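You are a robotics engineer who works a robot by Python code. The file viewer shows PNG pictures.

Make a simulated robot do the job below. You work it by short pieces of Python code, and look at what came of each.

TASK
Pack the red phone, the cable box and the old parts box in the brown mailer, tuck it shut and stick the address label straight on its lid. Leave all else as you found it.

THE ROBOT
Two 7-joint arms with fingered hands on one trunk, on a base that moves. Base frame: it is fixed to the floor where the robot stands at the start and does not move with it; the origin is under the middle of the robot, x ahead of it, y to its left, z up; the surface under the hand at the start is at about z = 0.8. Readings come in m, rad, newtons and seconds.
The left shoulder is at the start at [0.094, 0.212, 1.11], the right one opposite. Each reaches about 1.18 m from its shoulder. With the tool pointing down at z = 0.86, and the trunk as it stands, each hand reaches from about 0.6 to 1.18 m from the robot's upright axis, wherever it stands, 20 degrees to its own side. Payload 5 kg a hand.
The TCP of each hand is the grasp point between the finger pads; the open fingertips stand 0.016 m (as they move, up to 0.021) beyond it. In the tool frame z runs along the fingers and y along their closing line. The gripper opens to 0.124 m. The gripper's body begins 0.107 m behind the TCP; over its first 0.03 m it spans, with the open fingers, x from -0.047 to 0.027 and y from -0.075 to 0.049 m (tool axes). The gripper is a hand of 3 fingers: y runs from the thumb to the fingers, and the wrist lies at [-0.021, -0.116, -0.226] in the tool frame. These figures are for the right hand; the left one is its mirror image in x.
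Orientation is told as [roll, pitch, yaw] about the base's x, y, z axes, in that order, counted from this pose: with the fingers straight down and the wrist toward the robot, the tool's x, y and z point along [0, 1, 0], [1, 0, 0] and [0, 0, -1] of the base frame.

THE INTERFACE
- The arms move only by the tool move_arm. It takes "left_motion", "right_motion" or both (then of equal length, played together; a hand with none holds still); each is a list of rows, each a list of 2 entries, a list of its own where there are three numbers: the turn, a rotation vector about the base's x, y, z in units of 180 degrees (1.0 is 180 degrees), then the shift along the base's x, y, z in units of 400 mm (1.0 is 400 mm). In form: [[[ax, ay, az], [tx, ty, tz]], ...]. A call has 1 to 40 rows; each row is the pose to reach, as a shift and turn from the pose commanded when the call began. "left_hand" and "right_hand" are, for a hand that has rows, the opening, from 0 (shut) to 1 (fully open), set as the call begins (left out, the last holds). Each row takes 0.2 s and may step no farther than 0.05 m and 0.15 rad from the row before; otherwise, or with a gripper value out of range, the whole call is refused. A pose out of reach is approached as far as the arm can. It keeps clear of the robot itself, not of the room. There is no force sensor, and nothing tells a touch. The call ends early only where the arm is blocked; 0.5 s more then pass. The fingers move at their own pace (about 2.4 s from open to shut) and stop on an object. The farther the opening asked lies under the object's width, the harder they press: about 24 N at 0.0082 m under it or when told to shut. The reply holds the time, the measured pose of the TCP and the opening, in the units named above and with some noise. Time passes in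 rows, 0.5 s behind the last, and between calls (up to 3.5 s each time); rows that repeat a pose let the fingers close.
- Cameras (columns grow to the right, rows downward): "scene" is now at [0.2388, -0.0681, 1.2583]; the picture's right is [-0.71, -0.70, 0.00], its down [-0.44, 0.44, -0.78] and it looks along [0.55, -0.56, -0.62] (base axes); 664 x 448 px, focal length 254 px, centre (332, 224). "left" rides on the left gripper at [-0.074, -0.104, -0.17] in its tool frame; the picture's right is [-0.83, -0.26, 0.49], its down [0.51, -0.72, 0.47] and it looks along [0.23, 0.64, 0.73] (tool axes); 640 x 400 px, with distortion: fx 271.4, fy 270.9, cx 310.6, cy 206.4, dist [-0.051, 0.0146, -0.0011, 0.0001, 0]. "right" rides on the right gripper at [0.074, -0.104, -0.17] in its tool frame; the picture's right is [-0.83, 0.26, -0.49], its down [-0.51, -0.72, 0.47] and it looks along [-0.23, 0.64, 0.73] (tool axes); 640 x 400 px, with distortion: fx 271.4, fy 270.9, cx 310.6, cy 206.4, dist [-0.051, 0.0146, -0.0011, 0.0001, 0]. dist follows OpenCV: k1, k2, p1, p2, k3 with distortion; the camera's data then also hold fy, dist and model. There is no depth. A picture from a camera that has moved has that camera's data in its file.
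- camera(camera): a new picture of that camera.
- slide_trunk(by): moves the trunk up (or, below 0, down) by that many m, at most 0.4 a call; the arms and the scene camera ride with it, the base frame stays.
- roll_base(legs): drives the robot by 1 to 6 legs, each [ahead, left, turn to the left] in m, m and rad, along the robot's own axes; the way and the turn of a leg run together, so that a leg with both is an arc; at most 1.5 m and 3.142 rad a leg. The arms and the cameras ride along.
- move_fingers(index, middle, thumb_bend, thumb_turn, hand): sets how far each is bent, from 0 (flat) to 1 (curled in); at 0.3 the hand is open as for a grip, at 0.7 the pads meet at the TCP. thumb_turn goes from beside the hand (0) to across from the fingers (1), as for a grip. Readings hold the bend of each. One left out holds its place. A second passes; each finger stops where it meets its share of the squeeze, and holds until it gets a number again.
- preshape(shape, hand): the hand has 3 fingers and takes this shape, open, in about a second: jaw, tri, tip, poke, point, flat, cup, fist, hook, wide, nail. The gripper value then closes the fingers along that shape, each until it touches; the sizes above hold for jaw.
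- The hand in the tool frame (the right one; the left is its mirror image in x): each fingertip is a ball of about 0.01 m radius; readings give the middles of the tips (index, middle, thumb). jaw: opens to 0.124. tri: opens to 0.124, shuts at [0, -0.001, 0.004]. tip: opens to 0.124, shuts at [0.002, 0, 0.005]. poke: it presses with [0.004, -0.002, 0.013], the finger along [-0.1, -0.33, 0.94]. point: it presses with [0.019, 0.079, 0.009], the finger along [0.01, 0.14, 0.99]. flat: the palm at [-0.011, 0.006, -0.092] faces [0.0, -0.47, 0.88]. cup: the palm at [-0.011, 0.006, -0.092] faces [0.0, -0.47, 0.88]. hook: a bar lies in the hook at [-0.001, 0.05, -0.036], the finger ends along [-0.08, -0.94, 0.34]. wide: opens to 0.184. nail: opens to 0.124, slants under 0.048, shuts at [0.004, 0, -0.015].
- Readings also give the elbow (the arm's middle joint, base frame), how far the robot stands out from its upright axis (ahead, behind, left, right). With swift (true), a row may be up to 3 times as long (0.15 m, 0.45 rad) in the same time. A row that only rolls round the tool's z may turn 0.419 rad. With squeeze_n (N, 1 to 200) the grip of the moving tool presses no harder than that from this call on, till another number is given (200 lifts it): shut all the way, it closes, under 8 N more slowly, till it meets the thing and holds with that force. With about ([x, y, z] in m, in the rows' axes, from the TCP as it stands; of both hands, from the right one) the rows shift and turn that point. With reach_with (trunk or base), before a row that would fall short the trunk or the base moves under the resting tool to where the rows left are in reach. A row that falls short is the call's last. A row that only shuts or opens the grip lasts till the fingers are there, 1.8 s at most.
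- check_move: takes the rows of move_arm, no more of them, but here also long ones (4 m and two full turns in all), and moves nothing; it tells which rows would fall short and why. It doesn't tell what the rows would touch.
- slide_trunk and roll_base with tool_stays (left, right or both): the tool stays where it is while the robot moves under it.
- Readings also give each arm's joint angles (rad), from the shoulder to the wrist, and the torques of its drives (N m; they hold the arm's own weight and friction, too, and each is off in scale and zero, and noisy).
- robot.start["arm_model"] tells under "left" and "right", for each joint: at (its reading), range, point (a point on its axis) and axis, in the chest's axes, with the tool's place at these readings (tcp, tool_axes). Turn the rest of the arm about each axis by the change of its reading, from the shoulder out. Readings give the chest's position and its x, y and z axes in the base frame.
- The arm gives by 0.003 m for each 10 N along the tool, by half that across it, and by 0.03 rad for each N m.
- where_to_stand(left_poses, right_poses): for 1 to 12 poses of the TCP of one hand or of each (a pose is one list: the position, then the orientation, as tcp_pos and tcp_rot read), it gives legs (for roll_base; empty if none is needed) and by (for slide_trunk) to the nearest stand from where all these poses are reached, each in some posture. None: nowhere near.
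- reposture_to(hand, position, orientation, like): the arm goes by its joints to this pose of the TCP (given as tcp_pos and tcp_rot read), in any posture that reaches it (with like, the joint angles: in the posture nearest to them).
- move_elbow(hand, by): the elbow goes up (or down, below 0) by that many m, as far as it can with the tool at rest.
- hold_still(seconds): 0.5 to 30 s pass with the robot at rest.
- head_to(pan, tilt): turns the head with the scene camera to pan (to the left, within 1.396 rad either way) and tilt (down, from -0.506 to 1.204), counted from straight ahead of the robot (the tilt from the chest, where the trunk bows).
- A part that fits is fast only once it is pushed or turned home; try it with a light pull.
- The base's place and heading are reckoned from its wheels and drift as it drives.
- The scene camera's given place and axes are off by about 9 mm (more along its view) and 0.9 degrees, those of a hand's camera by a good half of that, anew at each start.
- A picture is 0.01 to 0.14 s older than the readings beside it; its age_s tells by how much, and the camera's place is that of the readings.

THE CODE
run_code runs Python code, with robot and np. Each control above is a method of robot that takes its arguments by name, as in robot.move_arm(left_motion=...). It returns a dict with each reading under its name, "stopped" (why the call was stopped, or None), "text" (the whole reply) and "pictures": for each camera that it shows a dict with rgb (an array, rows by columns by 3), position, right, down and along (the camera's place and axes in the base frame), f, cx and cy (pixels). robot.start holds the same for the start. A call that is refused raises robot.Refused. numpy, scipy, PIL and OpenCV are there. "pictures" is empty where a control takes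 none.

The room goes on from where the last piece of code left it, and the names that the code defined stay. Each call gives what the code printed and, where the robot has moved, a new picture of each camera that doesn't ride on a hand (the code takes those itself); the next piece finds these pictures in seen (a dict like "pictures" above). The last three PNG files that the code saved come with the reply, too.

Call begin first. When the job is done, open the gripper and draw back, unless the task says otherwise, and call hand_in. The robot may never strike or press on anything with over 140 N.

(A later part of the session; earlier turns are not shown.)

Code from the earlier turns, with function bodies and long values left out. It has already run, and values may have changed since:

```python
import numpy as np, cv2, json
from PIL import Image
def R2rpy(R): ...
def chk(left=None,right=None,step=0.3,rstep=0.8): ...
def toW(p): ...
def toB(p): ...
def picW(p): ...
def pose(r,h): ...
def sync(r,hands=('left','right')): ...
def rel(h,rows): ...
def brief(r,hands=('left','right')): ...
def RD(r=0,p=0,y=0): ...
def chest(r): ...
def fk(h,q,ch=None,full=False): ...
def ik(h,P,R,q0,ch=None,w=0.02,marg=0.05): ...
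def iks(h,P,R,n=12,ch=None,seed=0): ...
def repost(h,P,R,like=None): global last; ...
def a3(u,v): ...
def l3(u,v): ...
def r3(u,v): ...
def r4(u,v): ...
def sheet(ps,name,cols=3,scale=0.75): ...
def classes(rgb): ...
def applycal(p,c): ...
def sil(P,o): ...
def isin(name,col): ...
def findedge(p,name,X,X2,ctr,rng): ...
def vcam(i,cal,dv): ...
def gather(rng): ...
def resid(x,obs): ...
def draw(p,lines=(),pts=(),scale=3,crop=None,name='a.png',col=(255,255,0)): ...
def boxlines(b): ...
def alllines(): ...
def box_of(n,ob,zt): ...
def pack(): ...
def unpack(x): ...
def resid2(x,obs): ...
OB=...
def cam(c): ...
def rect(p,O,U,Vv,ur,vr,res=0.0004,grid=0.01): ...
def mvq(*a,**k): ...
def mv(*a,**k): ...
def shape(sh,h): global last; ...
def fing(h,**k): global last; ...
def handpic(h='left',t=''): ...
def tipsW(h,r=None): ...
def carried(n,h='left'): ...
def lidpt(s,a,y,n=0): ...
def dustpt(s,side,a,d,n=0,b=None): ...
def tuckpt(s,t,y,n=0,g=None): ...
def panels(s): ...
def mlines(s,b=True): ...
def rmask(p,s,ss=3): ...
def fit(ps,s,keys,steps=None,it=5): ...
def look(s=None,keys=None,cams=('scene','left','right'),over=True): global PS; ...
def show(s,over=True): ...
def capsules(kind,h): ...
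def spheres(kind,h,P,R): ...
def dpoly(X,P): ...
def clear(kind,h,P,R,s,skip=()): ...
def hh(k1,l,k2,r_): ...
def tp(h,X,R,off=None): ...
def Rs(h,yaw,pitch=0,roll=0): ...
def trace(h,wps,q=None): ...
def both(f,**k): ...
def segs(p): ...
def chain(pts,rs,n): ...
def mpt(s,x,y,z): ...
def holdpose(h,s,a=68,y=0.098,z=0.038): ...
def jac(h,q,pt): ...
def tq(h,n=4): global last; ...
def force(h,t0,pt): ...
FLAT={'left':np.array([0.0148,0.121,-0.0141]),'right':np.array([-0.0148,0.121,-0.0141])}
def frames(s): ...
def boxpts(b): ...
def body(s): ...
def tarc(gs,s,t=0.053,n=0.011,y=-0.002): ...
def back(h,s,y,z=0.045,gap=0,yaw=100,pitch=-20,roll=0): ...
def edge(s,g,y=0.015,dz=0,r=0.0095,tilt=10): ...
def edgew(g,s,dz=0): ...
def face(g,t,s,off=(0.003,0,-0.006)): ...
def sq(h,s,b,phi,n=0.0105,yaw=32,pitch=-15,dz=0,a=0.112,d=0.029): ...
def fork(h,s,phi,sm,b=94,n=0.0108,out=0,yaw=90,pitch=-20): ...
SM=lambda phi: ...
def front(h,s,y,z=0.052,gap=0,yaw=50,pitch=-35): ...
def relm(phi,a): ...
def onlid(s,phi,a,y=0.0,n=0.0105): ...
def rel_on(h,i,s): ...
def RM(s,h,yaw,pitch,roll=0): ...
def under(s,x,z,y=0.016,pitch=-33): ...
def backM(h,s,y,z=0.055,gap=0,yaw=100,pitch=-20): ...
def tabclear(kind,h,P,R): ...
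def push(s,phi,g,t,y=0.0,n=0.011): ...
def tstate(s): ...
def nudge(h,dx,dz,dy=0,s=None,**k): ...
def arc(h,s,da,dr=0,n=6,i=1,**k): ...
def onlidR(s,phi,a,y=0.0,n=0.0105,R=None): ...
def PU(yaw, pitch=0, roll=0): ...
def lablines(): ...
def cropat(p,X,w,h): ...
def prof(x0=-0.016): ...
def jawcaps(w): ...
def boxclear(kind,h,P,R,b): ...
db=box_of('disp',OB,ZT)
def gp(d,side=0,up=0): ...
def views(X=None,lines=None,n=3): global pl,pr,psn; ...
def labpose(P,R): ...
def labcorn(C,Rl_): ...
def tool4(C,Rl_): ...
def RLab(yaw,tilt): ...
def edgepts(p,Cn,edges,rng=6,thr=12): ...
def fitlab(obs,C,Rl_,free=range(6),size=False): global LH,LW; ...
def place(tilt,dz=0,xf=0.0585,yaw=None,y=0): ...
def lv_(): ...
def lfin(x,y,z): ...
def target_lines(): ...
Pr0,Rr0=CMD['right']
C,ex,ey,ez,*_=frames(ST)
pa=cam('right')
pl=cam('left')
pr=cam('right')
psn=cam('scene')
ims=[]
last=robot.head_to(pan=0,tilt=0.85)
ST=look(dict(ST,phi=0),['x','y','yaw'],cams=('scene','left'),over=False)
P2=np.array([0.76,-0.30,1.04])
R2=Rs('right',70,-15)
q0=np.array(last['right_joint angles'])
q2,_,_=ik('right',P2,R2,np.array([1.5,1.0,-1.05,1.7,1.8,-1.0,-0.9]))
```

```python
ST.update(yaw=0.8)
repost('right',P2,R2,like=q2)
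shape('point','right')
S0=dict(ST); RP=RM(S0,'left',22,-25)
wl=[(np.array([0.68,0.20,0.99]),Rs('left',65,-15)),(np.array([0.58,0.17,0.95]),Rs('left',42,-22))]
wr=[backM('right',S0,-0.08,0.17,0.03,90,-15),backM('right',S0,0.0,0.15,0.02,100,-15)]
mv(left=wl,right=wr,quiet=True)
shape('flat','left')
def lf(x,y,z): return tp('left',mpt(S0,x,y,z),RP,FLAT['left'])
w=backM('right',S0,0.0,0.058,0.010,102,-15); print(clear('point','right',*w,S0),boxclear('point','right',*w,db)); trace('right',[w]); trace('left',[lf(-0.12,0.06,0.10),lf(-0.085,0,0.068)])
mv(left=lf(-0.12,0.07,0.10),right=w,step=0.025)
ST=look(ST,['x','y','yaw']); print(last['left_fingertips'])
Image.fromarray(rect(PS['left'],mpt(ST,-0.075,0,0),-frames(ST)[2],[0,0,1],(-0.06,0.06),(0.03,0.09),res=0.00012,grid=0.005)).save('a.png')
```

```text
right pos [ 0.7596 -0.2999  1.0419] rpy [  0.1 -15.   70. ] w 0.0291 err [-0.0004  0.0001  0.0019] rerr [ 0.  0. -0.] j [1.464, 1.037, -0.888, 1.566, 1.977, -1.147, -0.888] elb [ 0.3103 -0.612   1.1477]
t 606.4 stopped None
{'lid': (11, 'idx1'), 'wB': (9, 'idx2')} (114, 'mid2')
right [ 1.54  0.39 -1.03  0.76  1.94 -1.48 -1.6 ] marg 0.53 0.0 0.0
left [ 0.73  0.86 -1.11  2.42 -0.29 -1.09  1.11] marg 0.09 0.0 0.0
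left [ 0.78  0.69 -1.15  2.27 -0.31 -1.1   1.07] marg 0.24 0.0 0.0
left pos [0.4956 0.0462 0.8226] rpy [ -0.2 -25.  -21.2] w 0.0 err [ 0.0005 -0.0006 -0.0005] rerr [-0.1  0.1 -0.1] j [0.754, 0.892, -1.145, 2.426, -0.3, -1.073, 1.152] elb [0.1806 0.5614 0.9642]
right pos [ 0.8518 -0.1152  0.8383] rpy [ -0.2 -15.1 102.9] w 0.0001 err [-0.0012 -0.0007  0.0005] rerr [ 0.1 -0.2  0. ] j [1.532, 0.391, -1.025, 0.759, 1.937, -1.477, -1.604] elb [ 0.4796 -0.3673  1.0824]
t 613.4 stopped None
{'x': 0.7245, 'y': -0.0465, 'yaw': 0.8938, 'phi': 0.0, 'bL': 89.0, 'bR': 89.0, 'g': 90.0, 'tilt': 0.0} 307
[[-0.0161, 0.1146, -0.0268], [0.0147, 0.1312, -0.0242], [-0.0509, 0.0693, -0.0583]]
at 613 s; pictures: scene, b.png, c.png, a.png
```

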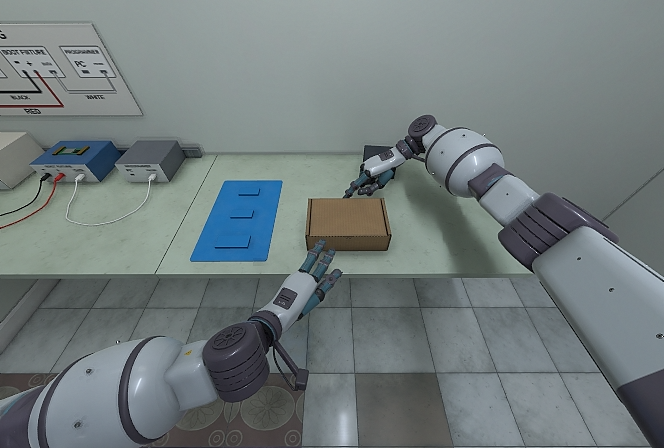

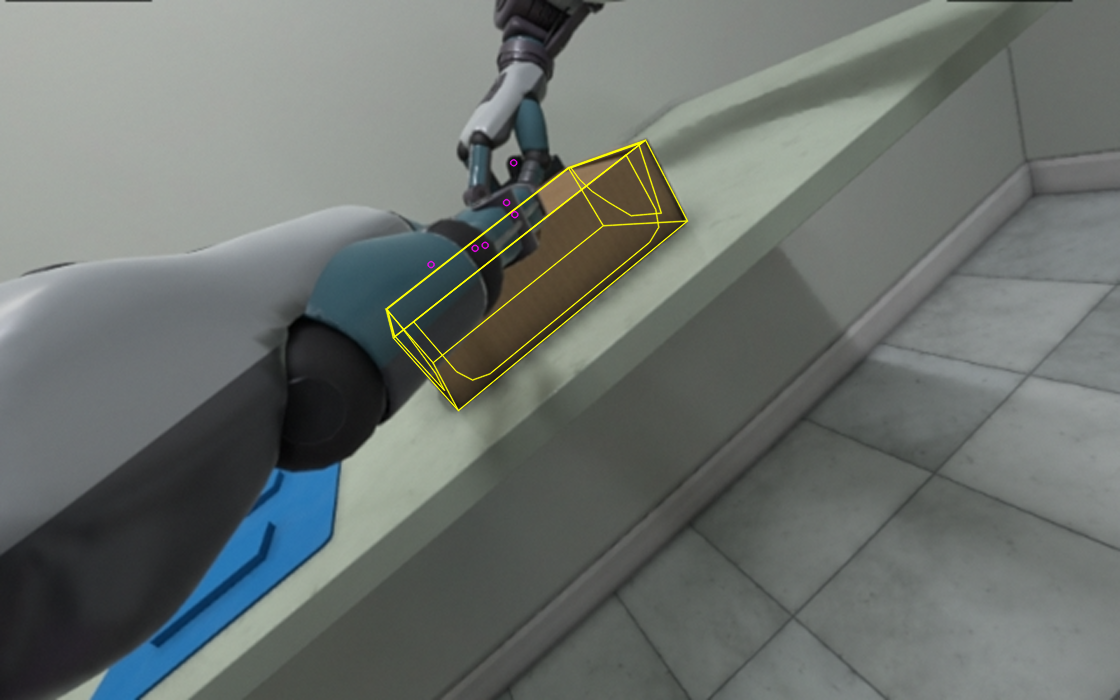

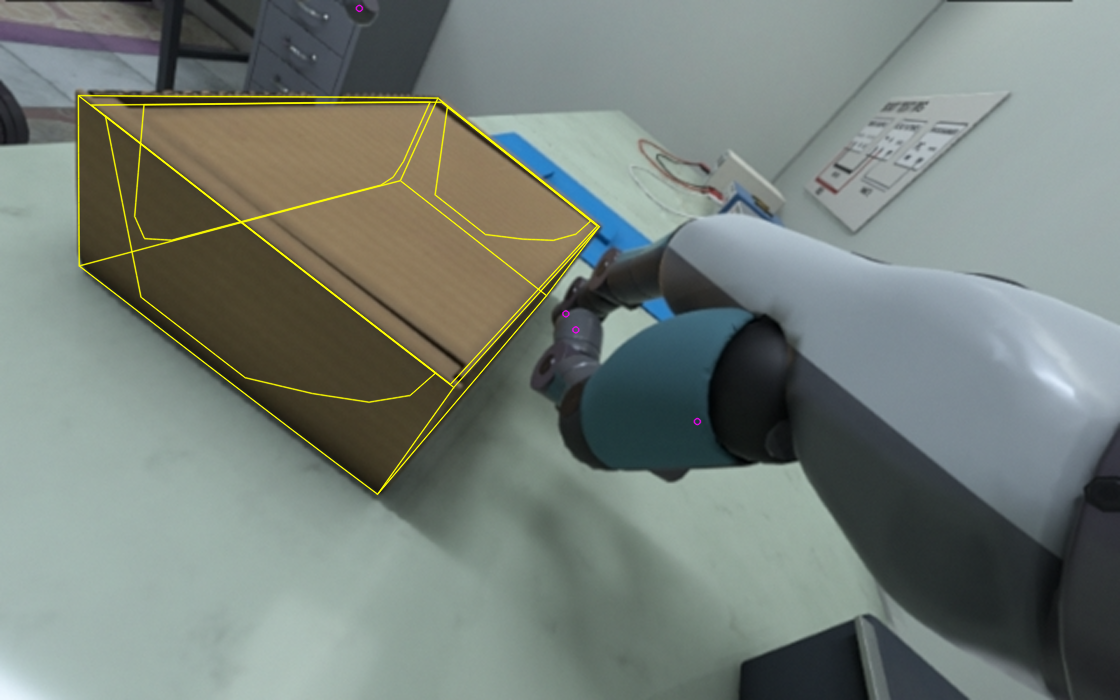

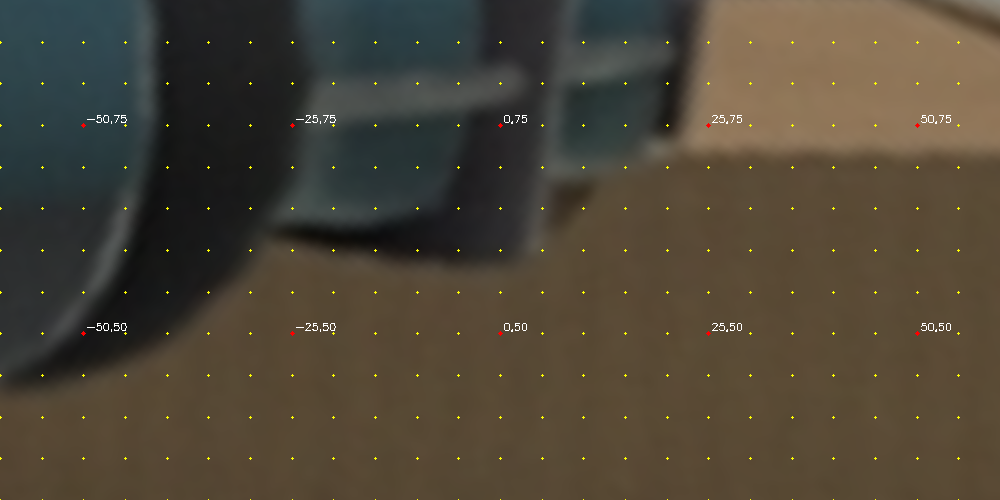

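```python
S0=dict(ST,x=0.7237)
mv(left=lf(-0.10,0.04,0.135),right=backM('right',S0,0.0,0.060,0.0005,102,-15),step=0.015,quiet=True)
ST=look(ST,['x','y','yaw'],over=False)
Image.fromarray(rect(PS['left'],mpt(ST,-0.075,0,0),-frames(ST)[2],[0,0,1],(-0.06,0.06),(0.03,0.09),res=0.00012,grid=0.005)).save('a.png')
```

```text
{'x': 0.7245, 'y': -0.0465, 'yaw': 0.8938, 'phi': 0.0, 'bL': 89.0, 'bR': 89.0, 'g': 90.0, 'tilt': 0.0} 449
at 615 s; pictures: scene, b.png, c.png, a.png
```

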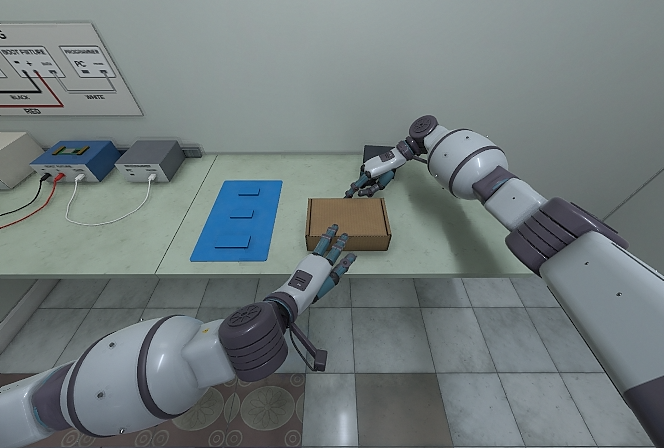

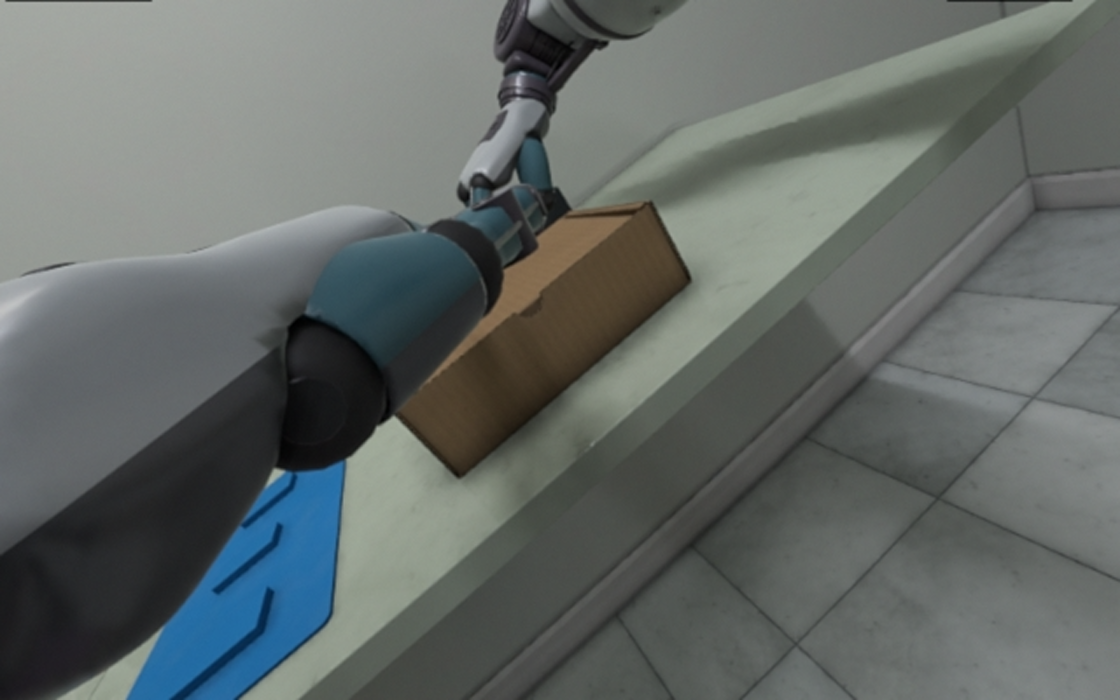

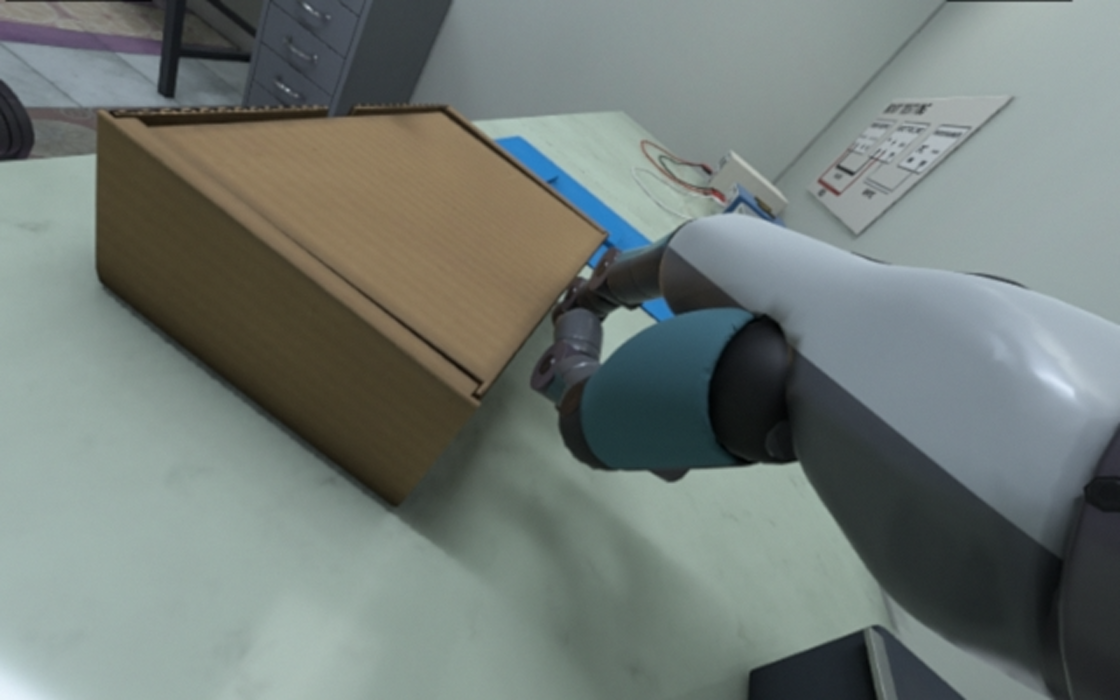

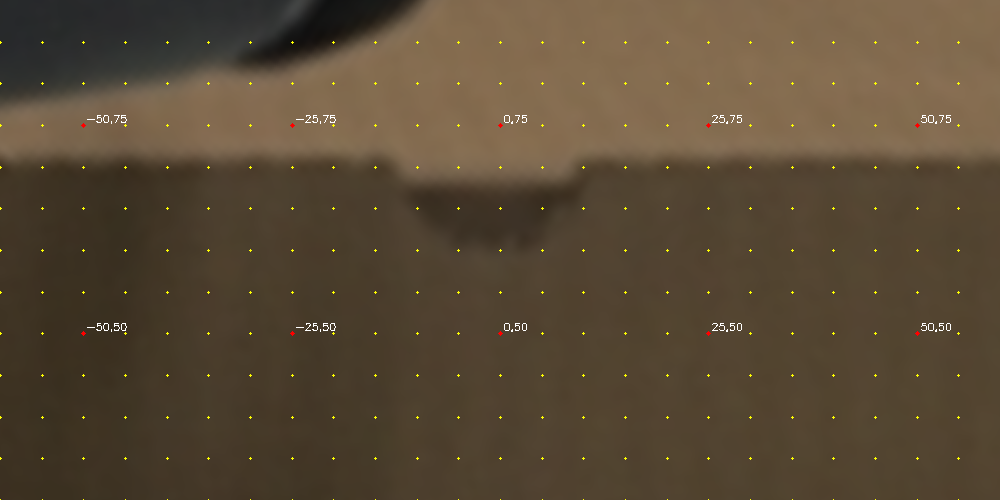

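```python
S0=dict(ST,x=0.724)
FLAT['left']=np.array(last['left_fingertips'][1])
def loc(X,s=None):
    s=s or ST; return ((np.array(X)-frames(s)[0])@np.array(frames(s)[1:4]).T).round(4)
mv(left=[lf(-0.11,0.001,0.09),lf(-0.092,0.001,0.0678)],step=0.012,quiet=True)
t0l=tq('left',3)
for x in (-0.083,-0.079,-0.075):
    mv(left=lf(x,0.001,0.0678),step=0.002,quiet=True); F=force('left',t0l,tipsW('left')[1]); print(x,loc(tipsW('left')[1]),last['left_fingertips'][1])
ST=look(ST,['x','y','yaw'],over=False); print(loc(tipsW('left')[1]))
```

```text
dtau [ 0.6  0.7  0.7 -0.2 -0.  -0.2  0.1] F [ 1.2  0.5 -0. ]
-0.083 [-0.0835  0.0007  0.0681] [0.0151, 0.1312, -0.0237]
dtau [ 0.9  1.3  0.7 -1.   0.2 -0.4  0. ] F [ 2.4  0.6 -0.8]
-0.079 [-0.0806  0.0006  0.0683] [0.0151, 0.1308, -0.0239]
dtau [ 1.6  1.4  1.7 -1.6  0.1 -0.5  0.1] F [1.8 2.7 0.6]
-0.075 [-0.0777  0.001   0.0703] [0.014, 0.1307, -0.0243]
{'x': 0.7265, 'y': -0.0467, 'yaw': 1.2688, 'phi': 0.0, 'bL': 89.0, 'bR': 89.0, 'g': 90.0, 'tilt': 0.0} 504
[-0.0797  0.0018  0.0703]
at 627 s; pictures: scene, a.png, b.png, c.png
```

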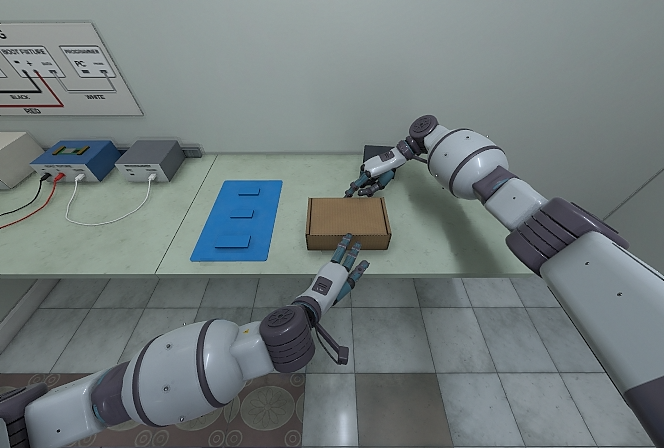

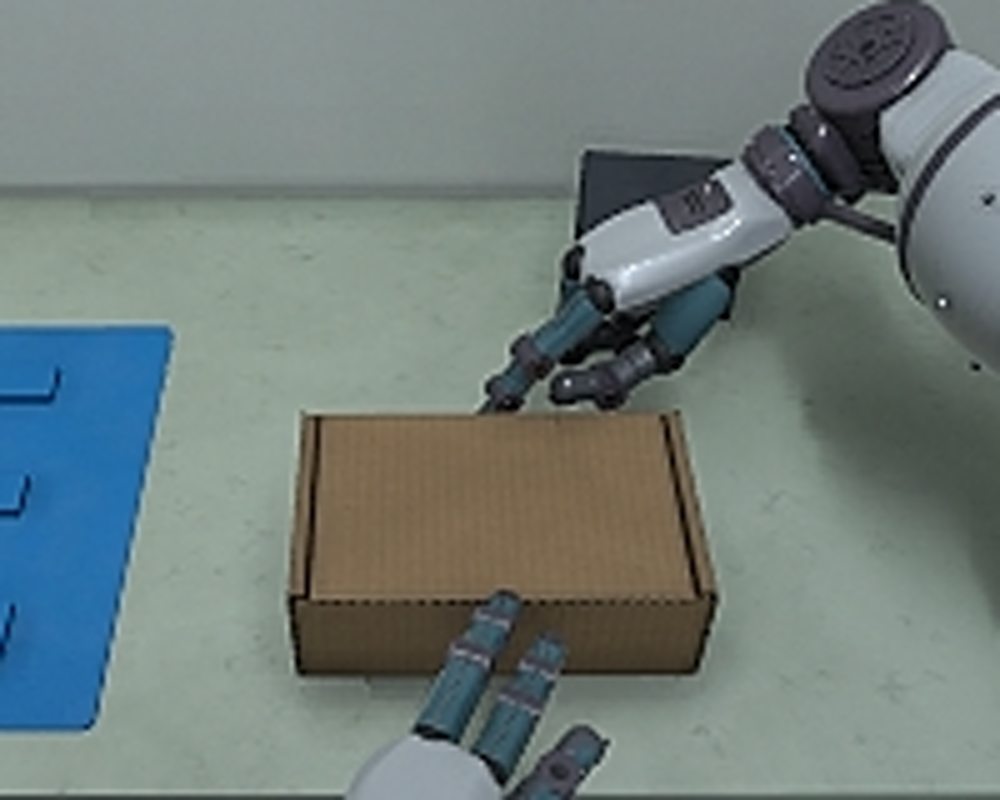

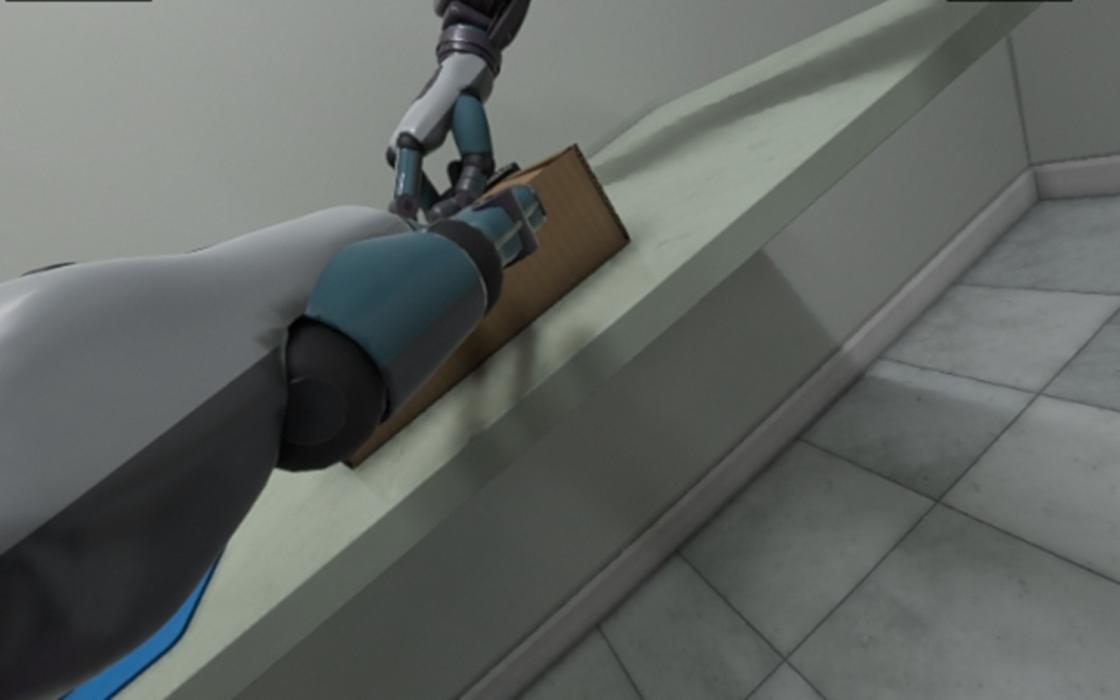

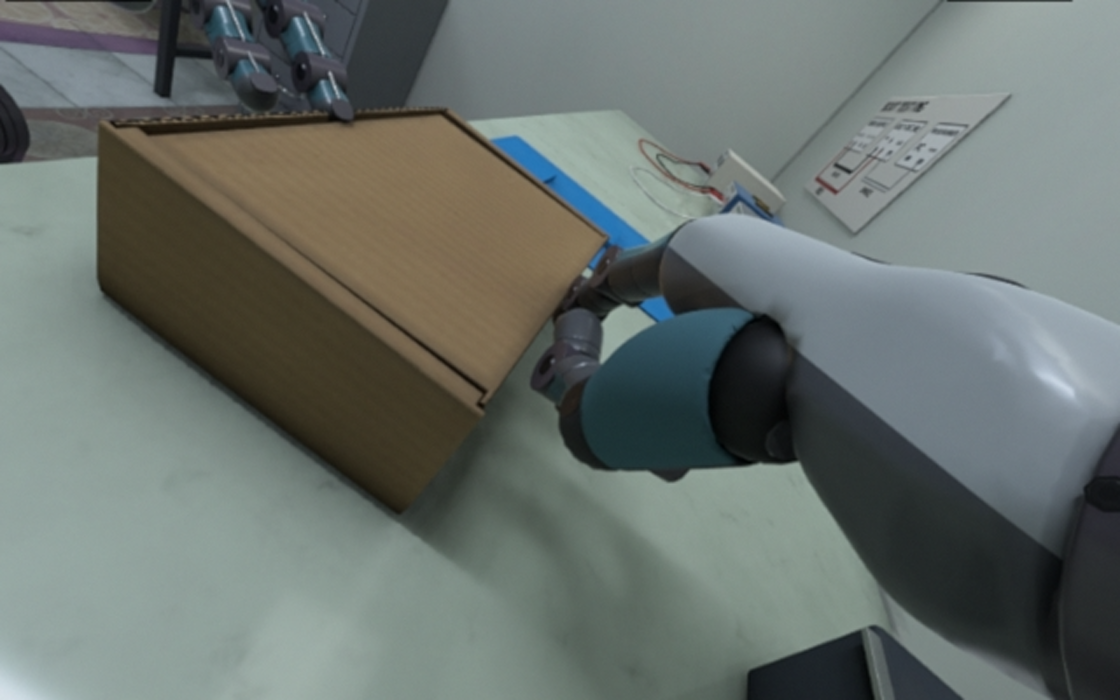

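```python
mv(left=[lf(-0.0735,0.001,0.068),lf(-0.0735,0.001,0.078)],step=0.0015,quiet=True)
F=force('left',t0l,tipsW('left')[1])
ST=look(dict(ST,phi=1),['x','y','yaw','phi','tilt'],over=False); print(loc(tipsW('left')[1]))
```

```text
dtau [ 0.7  0.5  0.2 -0.5  0.3 -0.1  0. ] F [ 0.5  0.6 -0.1]
{'x': 0.724, 'y': -0.047, 'yaw': 0.7063, 'phi': 1.75, 'bL': 89.0, 'bR': 89.0, 'g': 90.0, 'tilt': 0.0} 414
[-0.0735 -0.      0.0787]
at 632 s; pictures: scene, a.png, b.png, c.png
```

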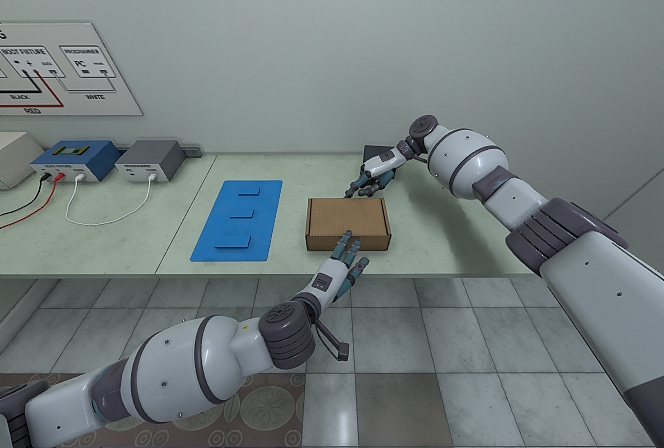

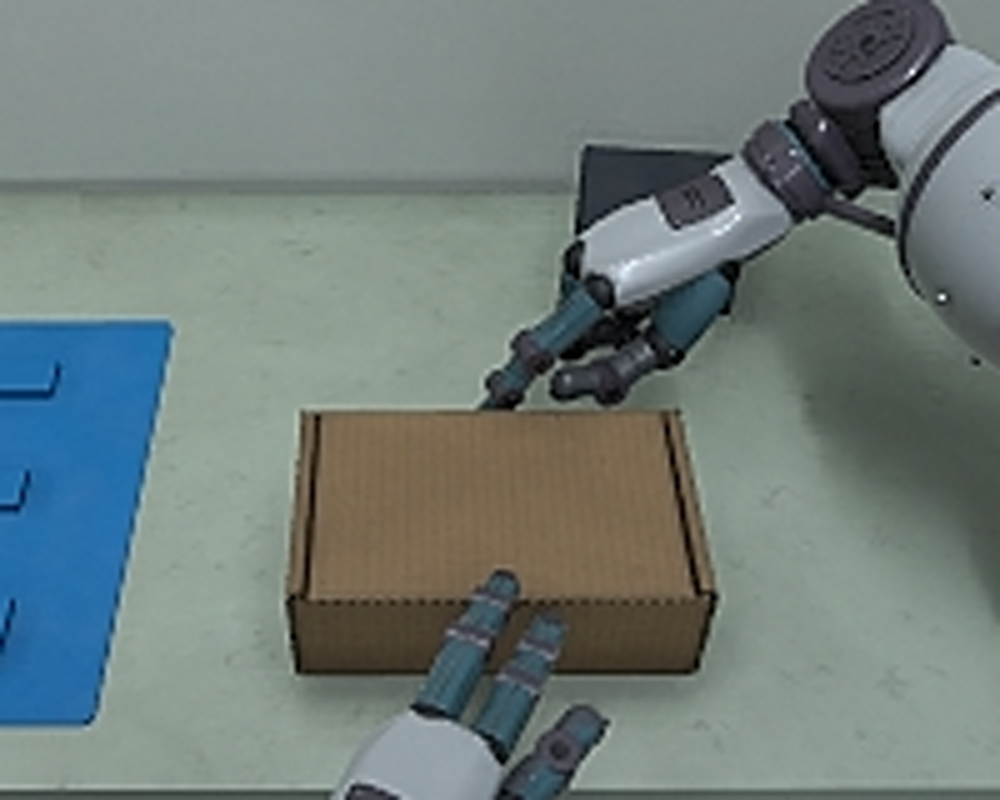

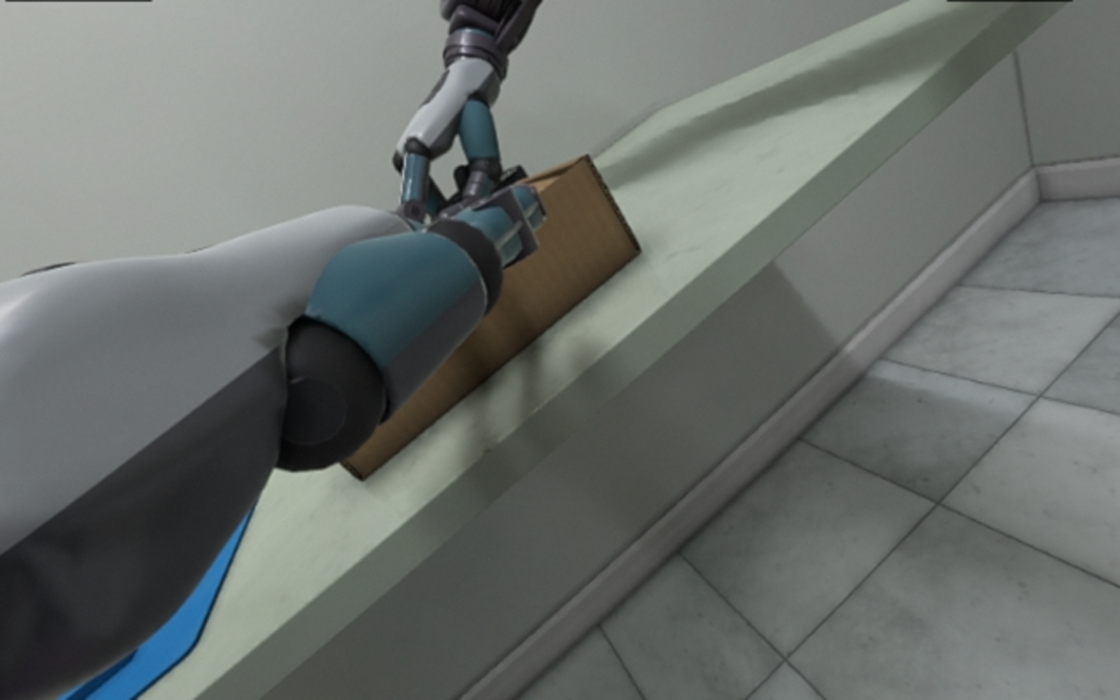

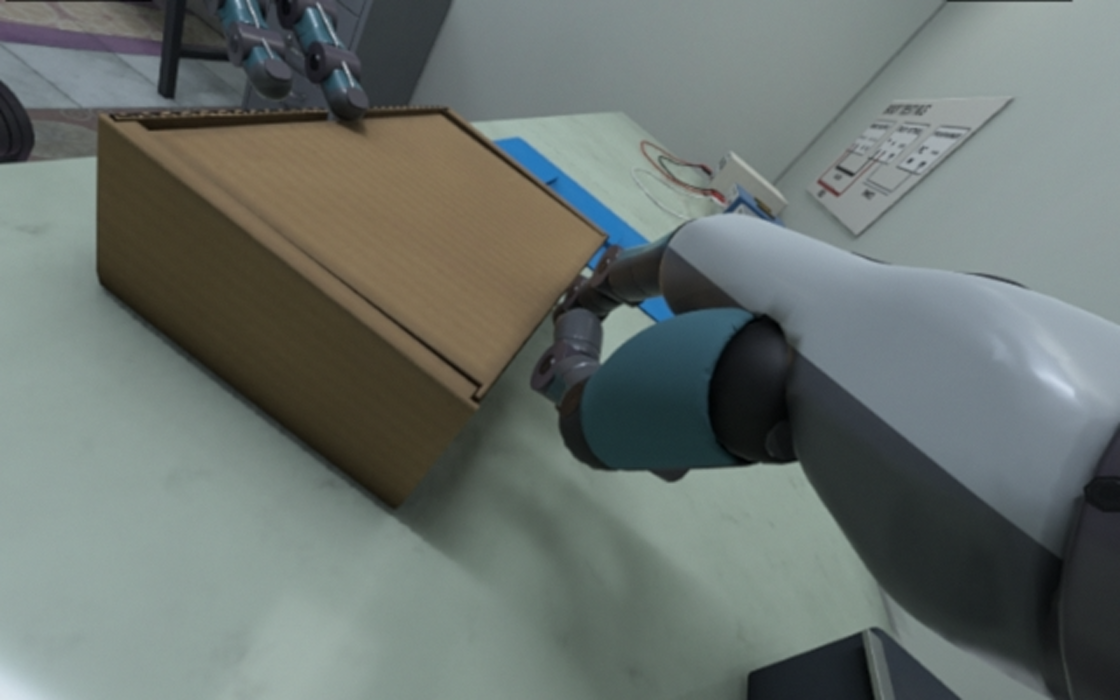

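```python
mv(left=[lf(-0.09,0.001,0.079),lf(-0.090,0.001,0.0645)],step=0.005,quiet=True)
mv(left=lf(-0.072,0.001,0.0640),step=0.002,quiet=True)
F=force('left',t0l,tipsW('left')[1]); print(loc(tipsW('left')[1]),last['left_fingertips'][1])
ST=look(dict(ST,phi=-1.5),['x','y','yaw'],over=False)
def tipavg(h,i,n=4):
    global last
    o=[]
    for k in range(n): last=robot.hold_still(seconds=0.5); o.append(tipsW(h)[i])
    return np.mean(o,0)
print(loc(tipavg('left',1)))
draw(PS['right'],[],[],scale=8,crop=cropat(PS['right'],mpt(ST,-0.07,0,0.07),130,80),name='a.png')
```

```text
dtau [ 4.1  2.2  5.2 -2.9 -0.6 -1.   0.3] F [2.2 7.2 2.8]
[-0.0756 -0.0009  0.0675] [0.0151, 0.1319, -0.0235]
{'x': 0.7315, 'y': -0.046, 'yaw': 2.0187, 'phi': -1.5, 'bL': 89.0, 'bR': 89.0, 'g': 90.0, 'tilt': 0.0} 441
[-0.0833  0.0001  0.0677]
at 640 s; pictures: scene, b.png, c.png, a.png
```

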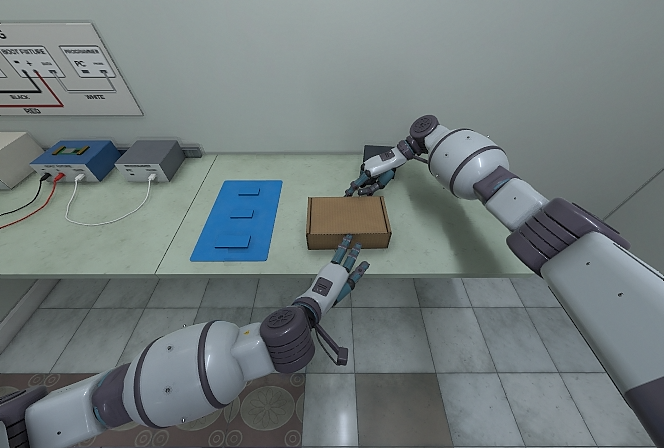

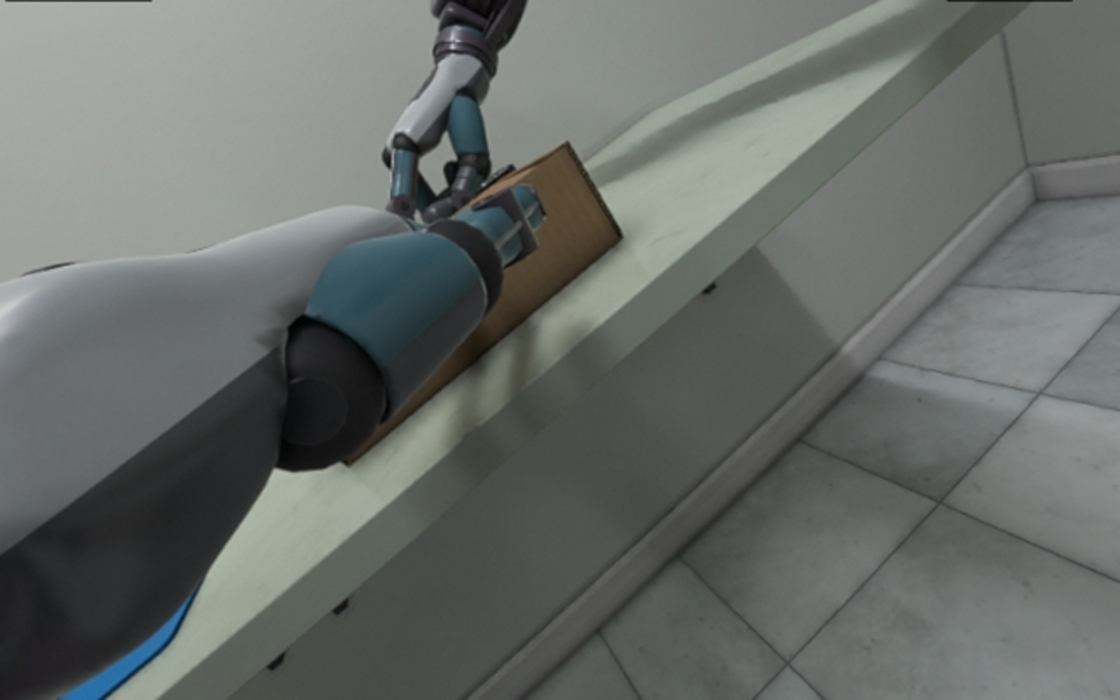

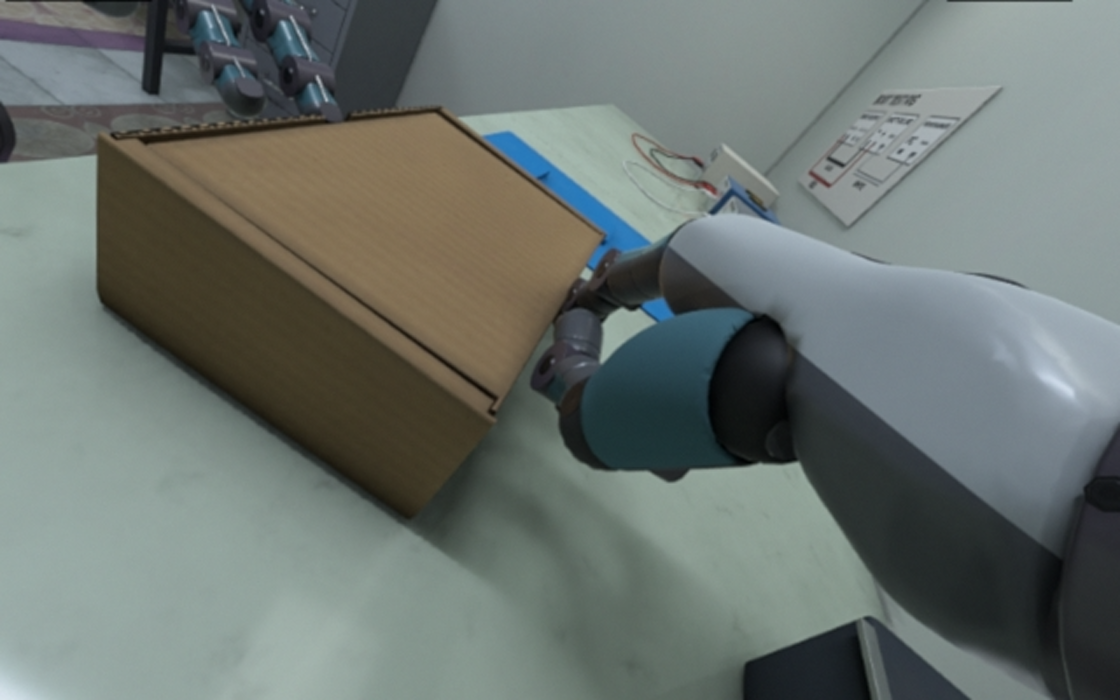

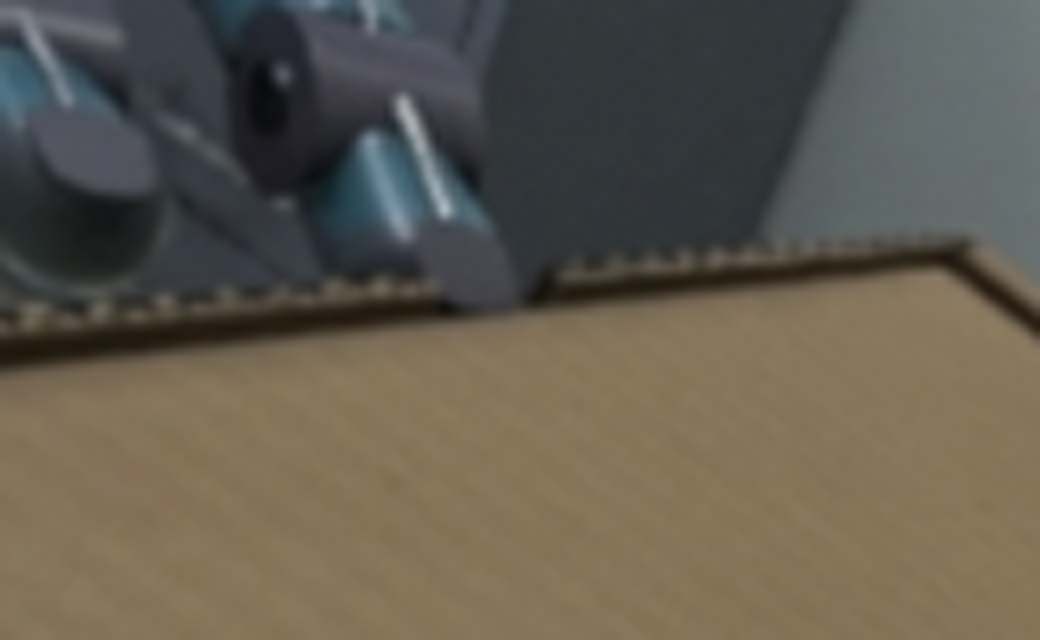

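```python
def tips2(n=4):
    global last
    o=[]
    for k in range(n): last=robot.hold_still(seconds=0.5); o.append([tipsW('left')[1],tipsW('right')[0]])
    a,b=np.mean(o,0); print('L',loc(a),'R',loc(b),'dx %.4f'%(loc(b)[0]-loc(a)[0]),last['left_fingertips'][1],last['right_fingertips'][0]); return a,b
tips2()
for z in (0.066,0.068):
    mv(left=lf(-0.072,0.001,z),step=0.001,quiet=True); tips2()
ST=look(dict(ST,phi=-1.5),['x','y','yaw','tilt'],over=False)
draw(PS['right'],[],[],scale=8,crop=cropat(PS['right'],mpt(ST,-0.07,0,0.07),130,80),name='a.png')
```

```text
L [-0.0836  0.0002  0.067 ] R [ 0.0821 -0.0003  0.0604] dx 0.1657 [0.0142, 0.1298, -0.023] [0.0191, 0.0775, 0.0003]
L [-0.084  -0.0002  0.0678] R [ 0.0827 -0.0009  0.061 ] dx 0.1667 [0.0146, 0.1312, -0.0241] [0.0185, 0.0769, 0.0]
L [-0.0838  0.0004  0.0716] R [0.0823 0.0005 0.0614] dx 0.1661 [0.0146, 0.1312, -0.0241] [0.0189, 0.0791, -0.0002]
{'x': 0.7308, 'y': -0.046, 'yaw': 2.0187, 'phi': -1.5, 'bL': 89.0, 'bR': 89.0, 'g': 90.0, 'tilt': -0.625} 336
at 648 s; pictures: scene, b.png, c.png, a.png
```

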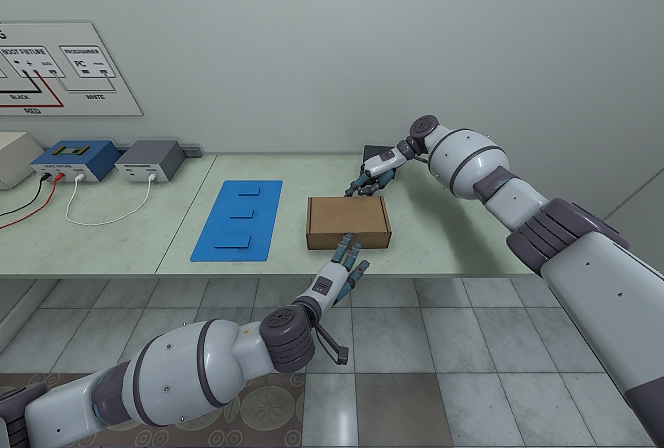

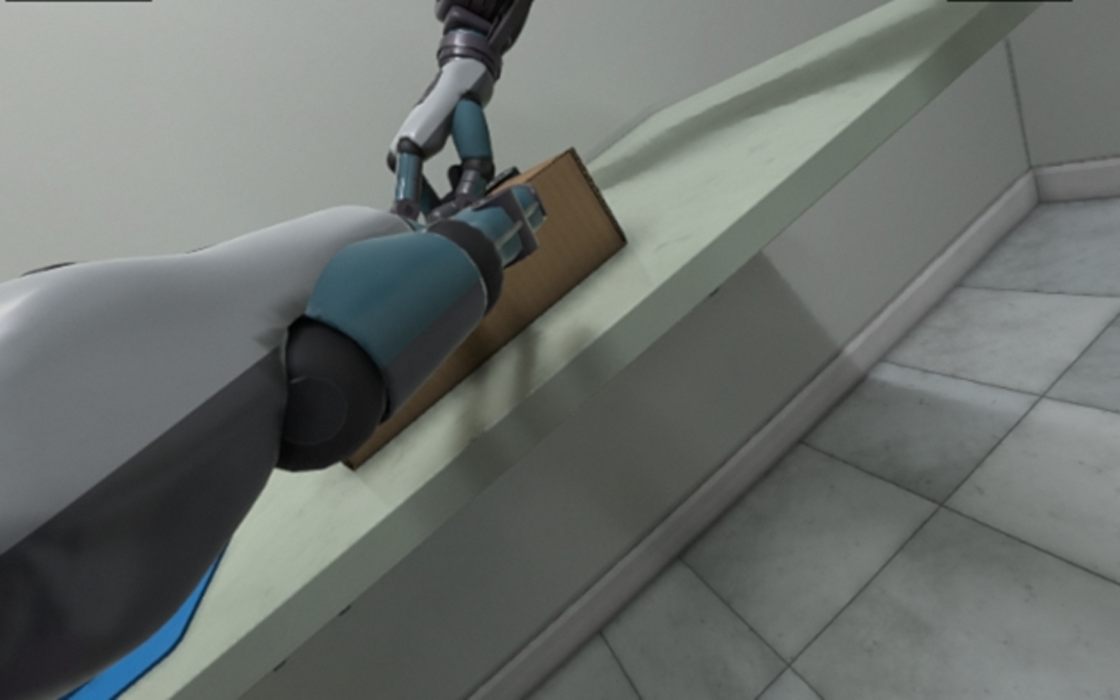

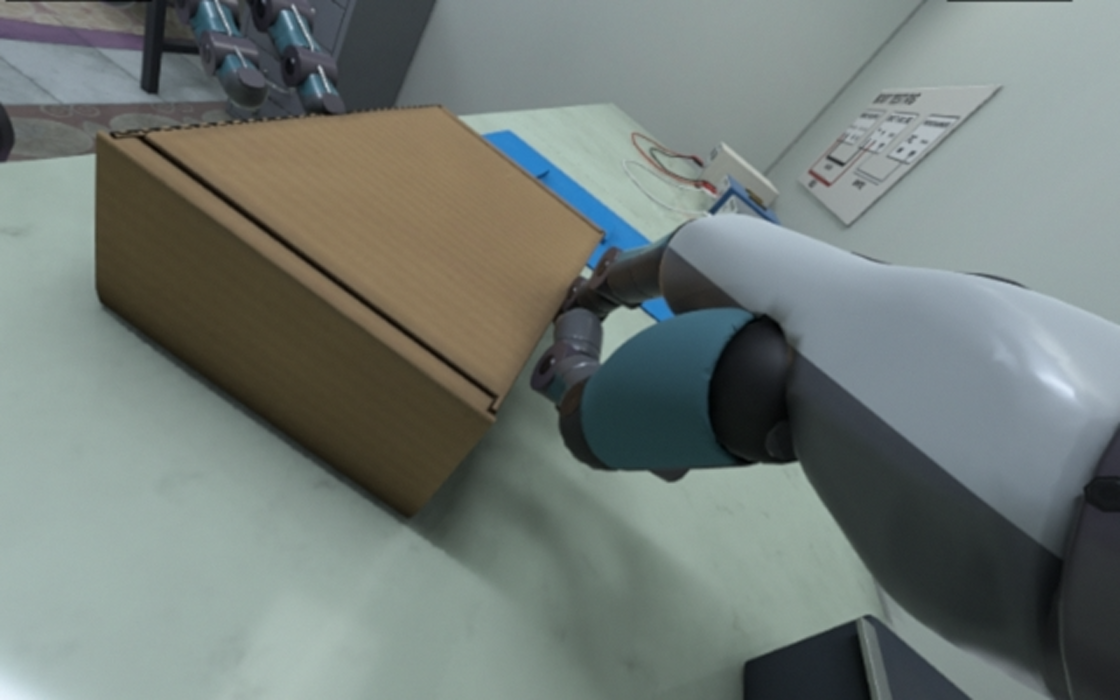

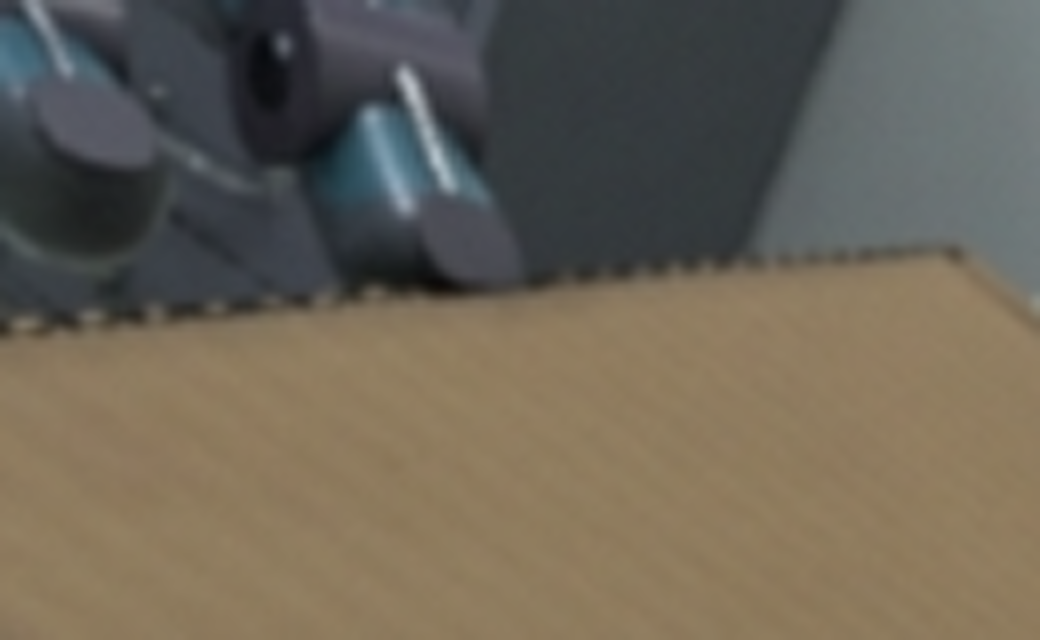

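```python
ST.update(phi=0,tilt=0)
arc('left',ST,8,0.0,n=10,quiet=True)
ST=look(dict(ST,phi=8,g=94),['x','y','yaw','phi','tilt'],over=False); tips2(2)
```

```text
{'x': 0.7303, 'y': -0.046, 'yaw': 2.3, 'phi': 9.75, 'bL': 89.0, 'bR': 89.0, 'g': 94.0, 'tilt': 0.0} 779
L [-0.0815  0.0016  0.093 ] R [0.0831 0.0007 0.0616] dx 0.1646 [0.0146, 0.1312, -0.0241] [0.0189, 0.0791, -0.0002]
at 651 s; pictures: scene, a.png, b.png, c.png
```

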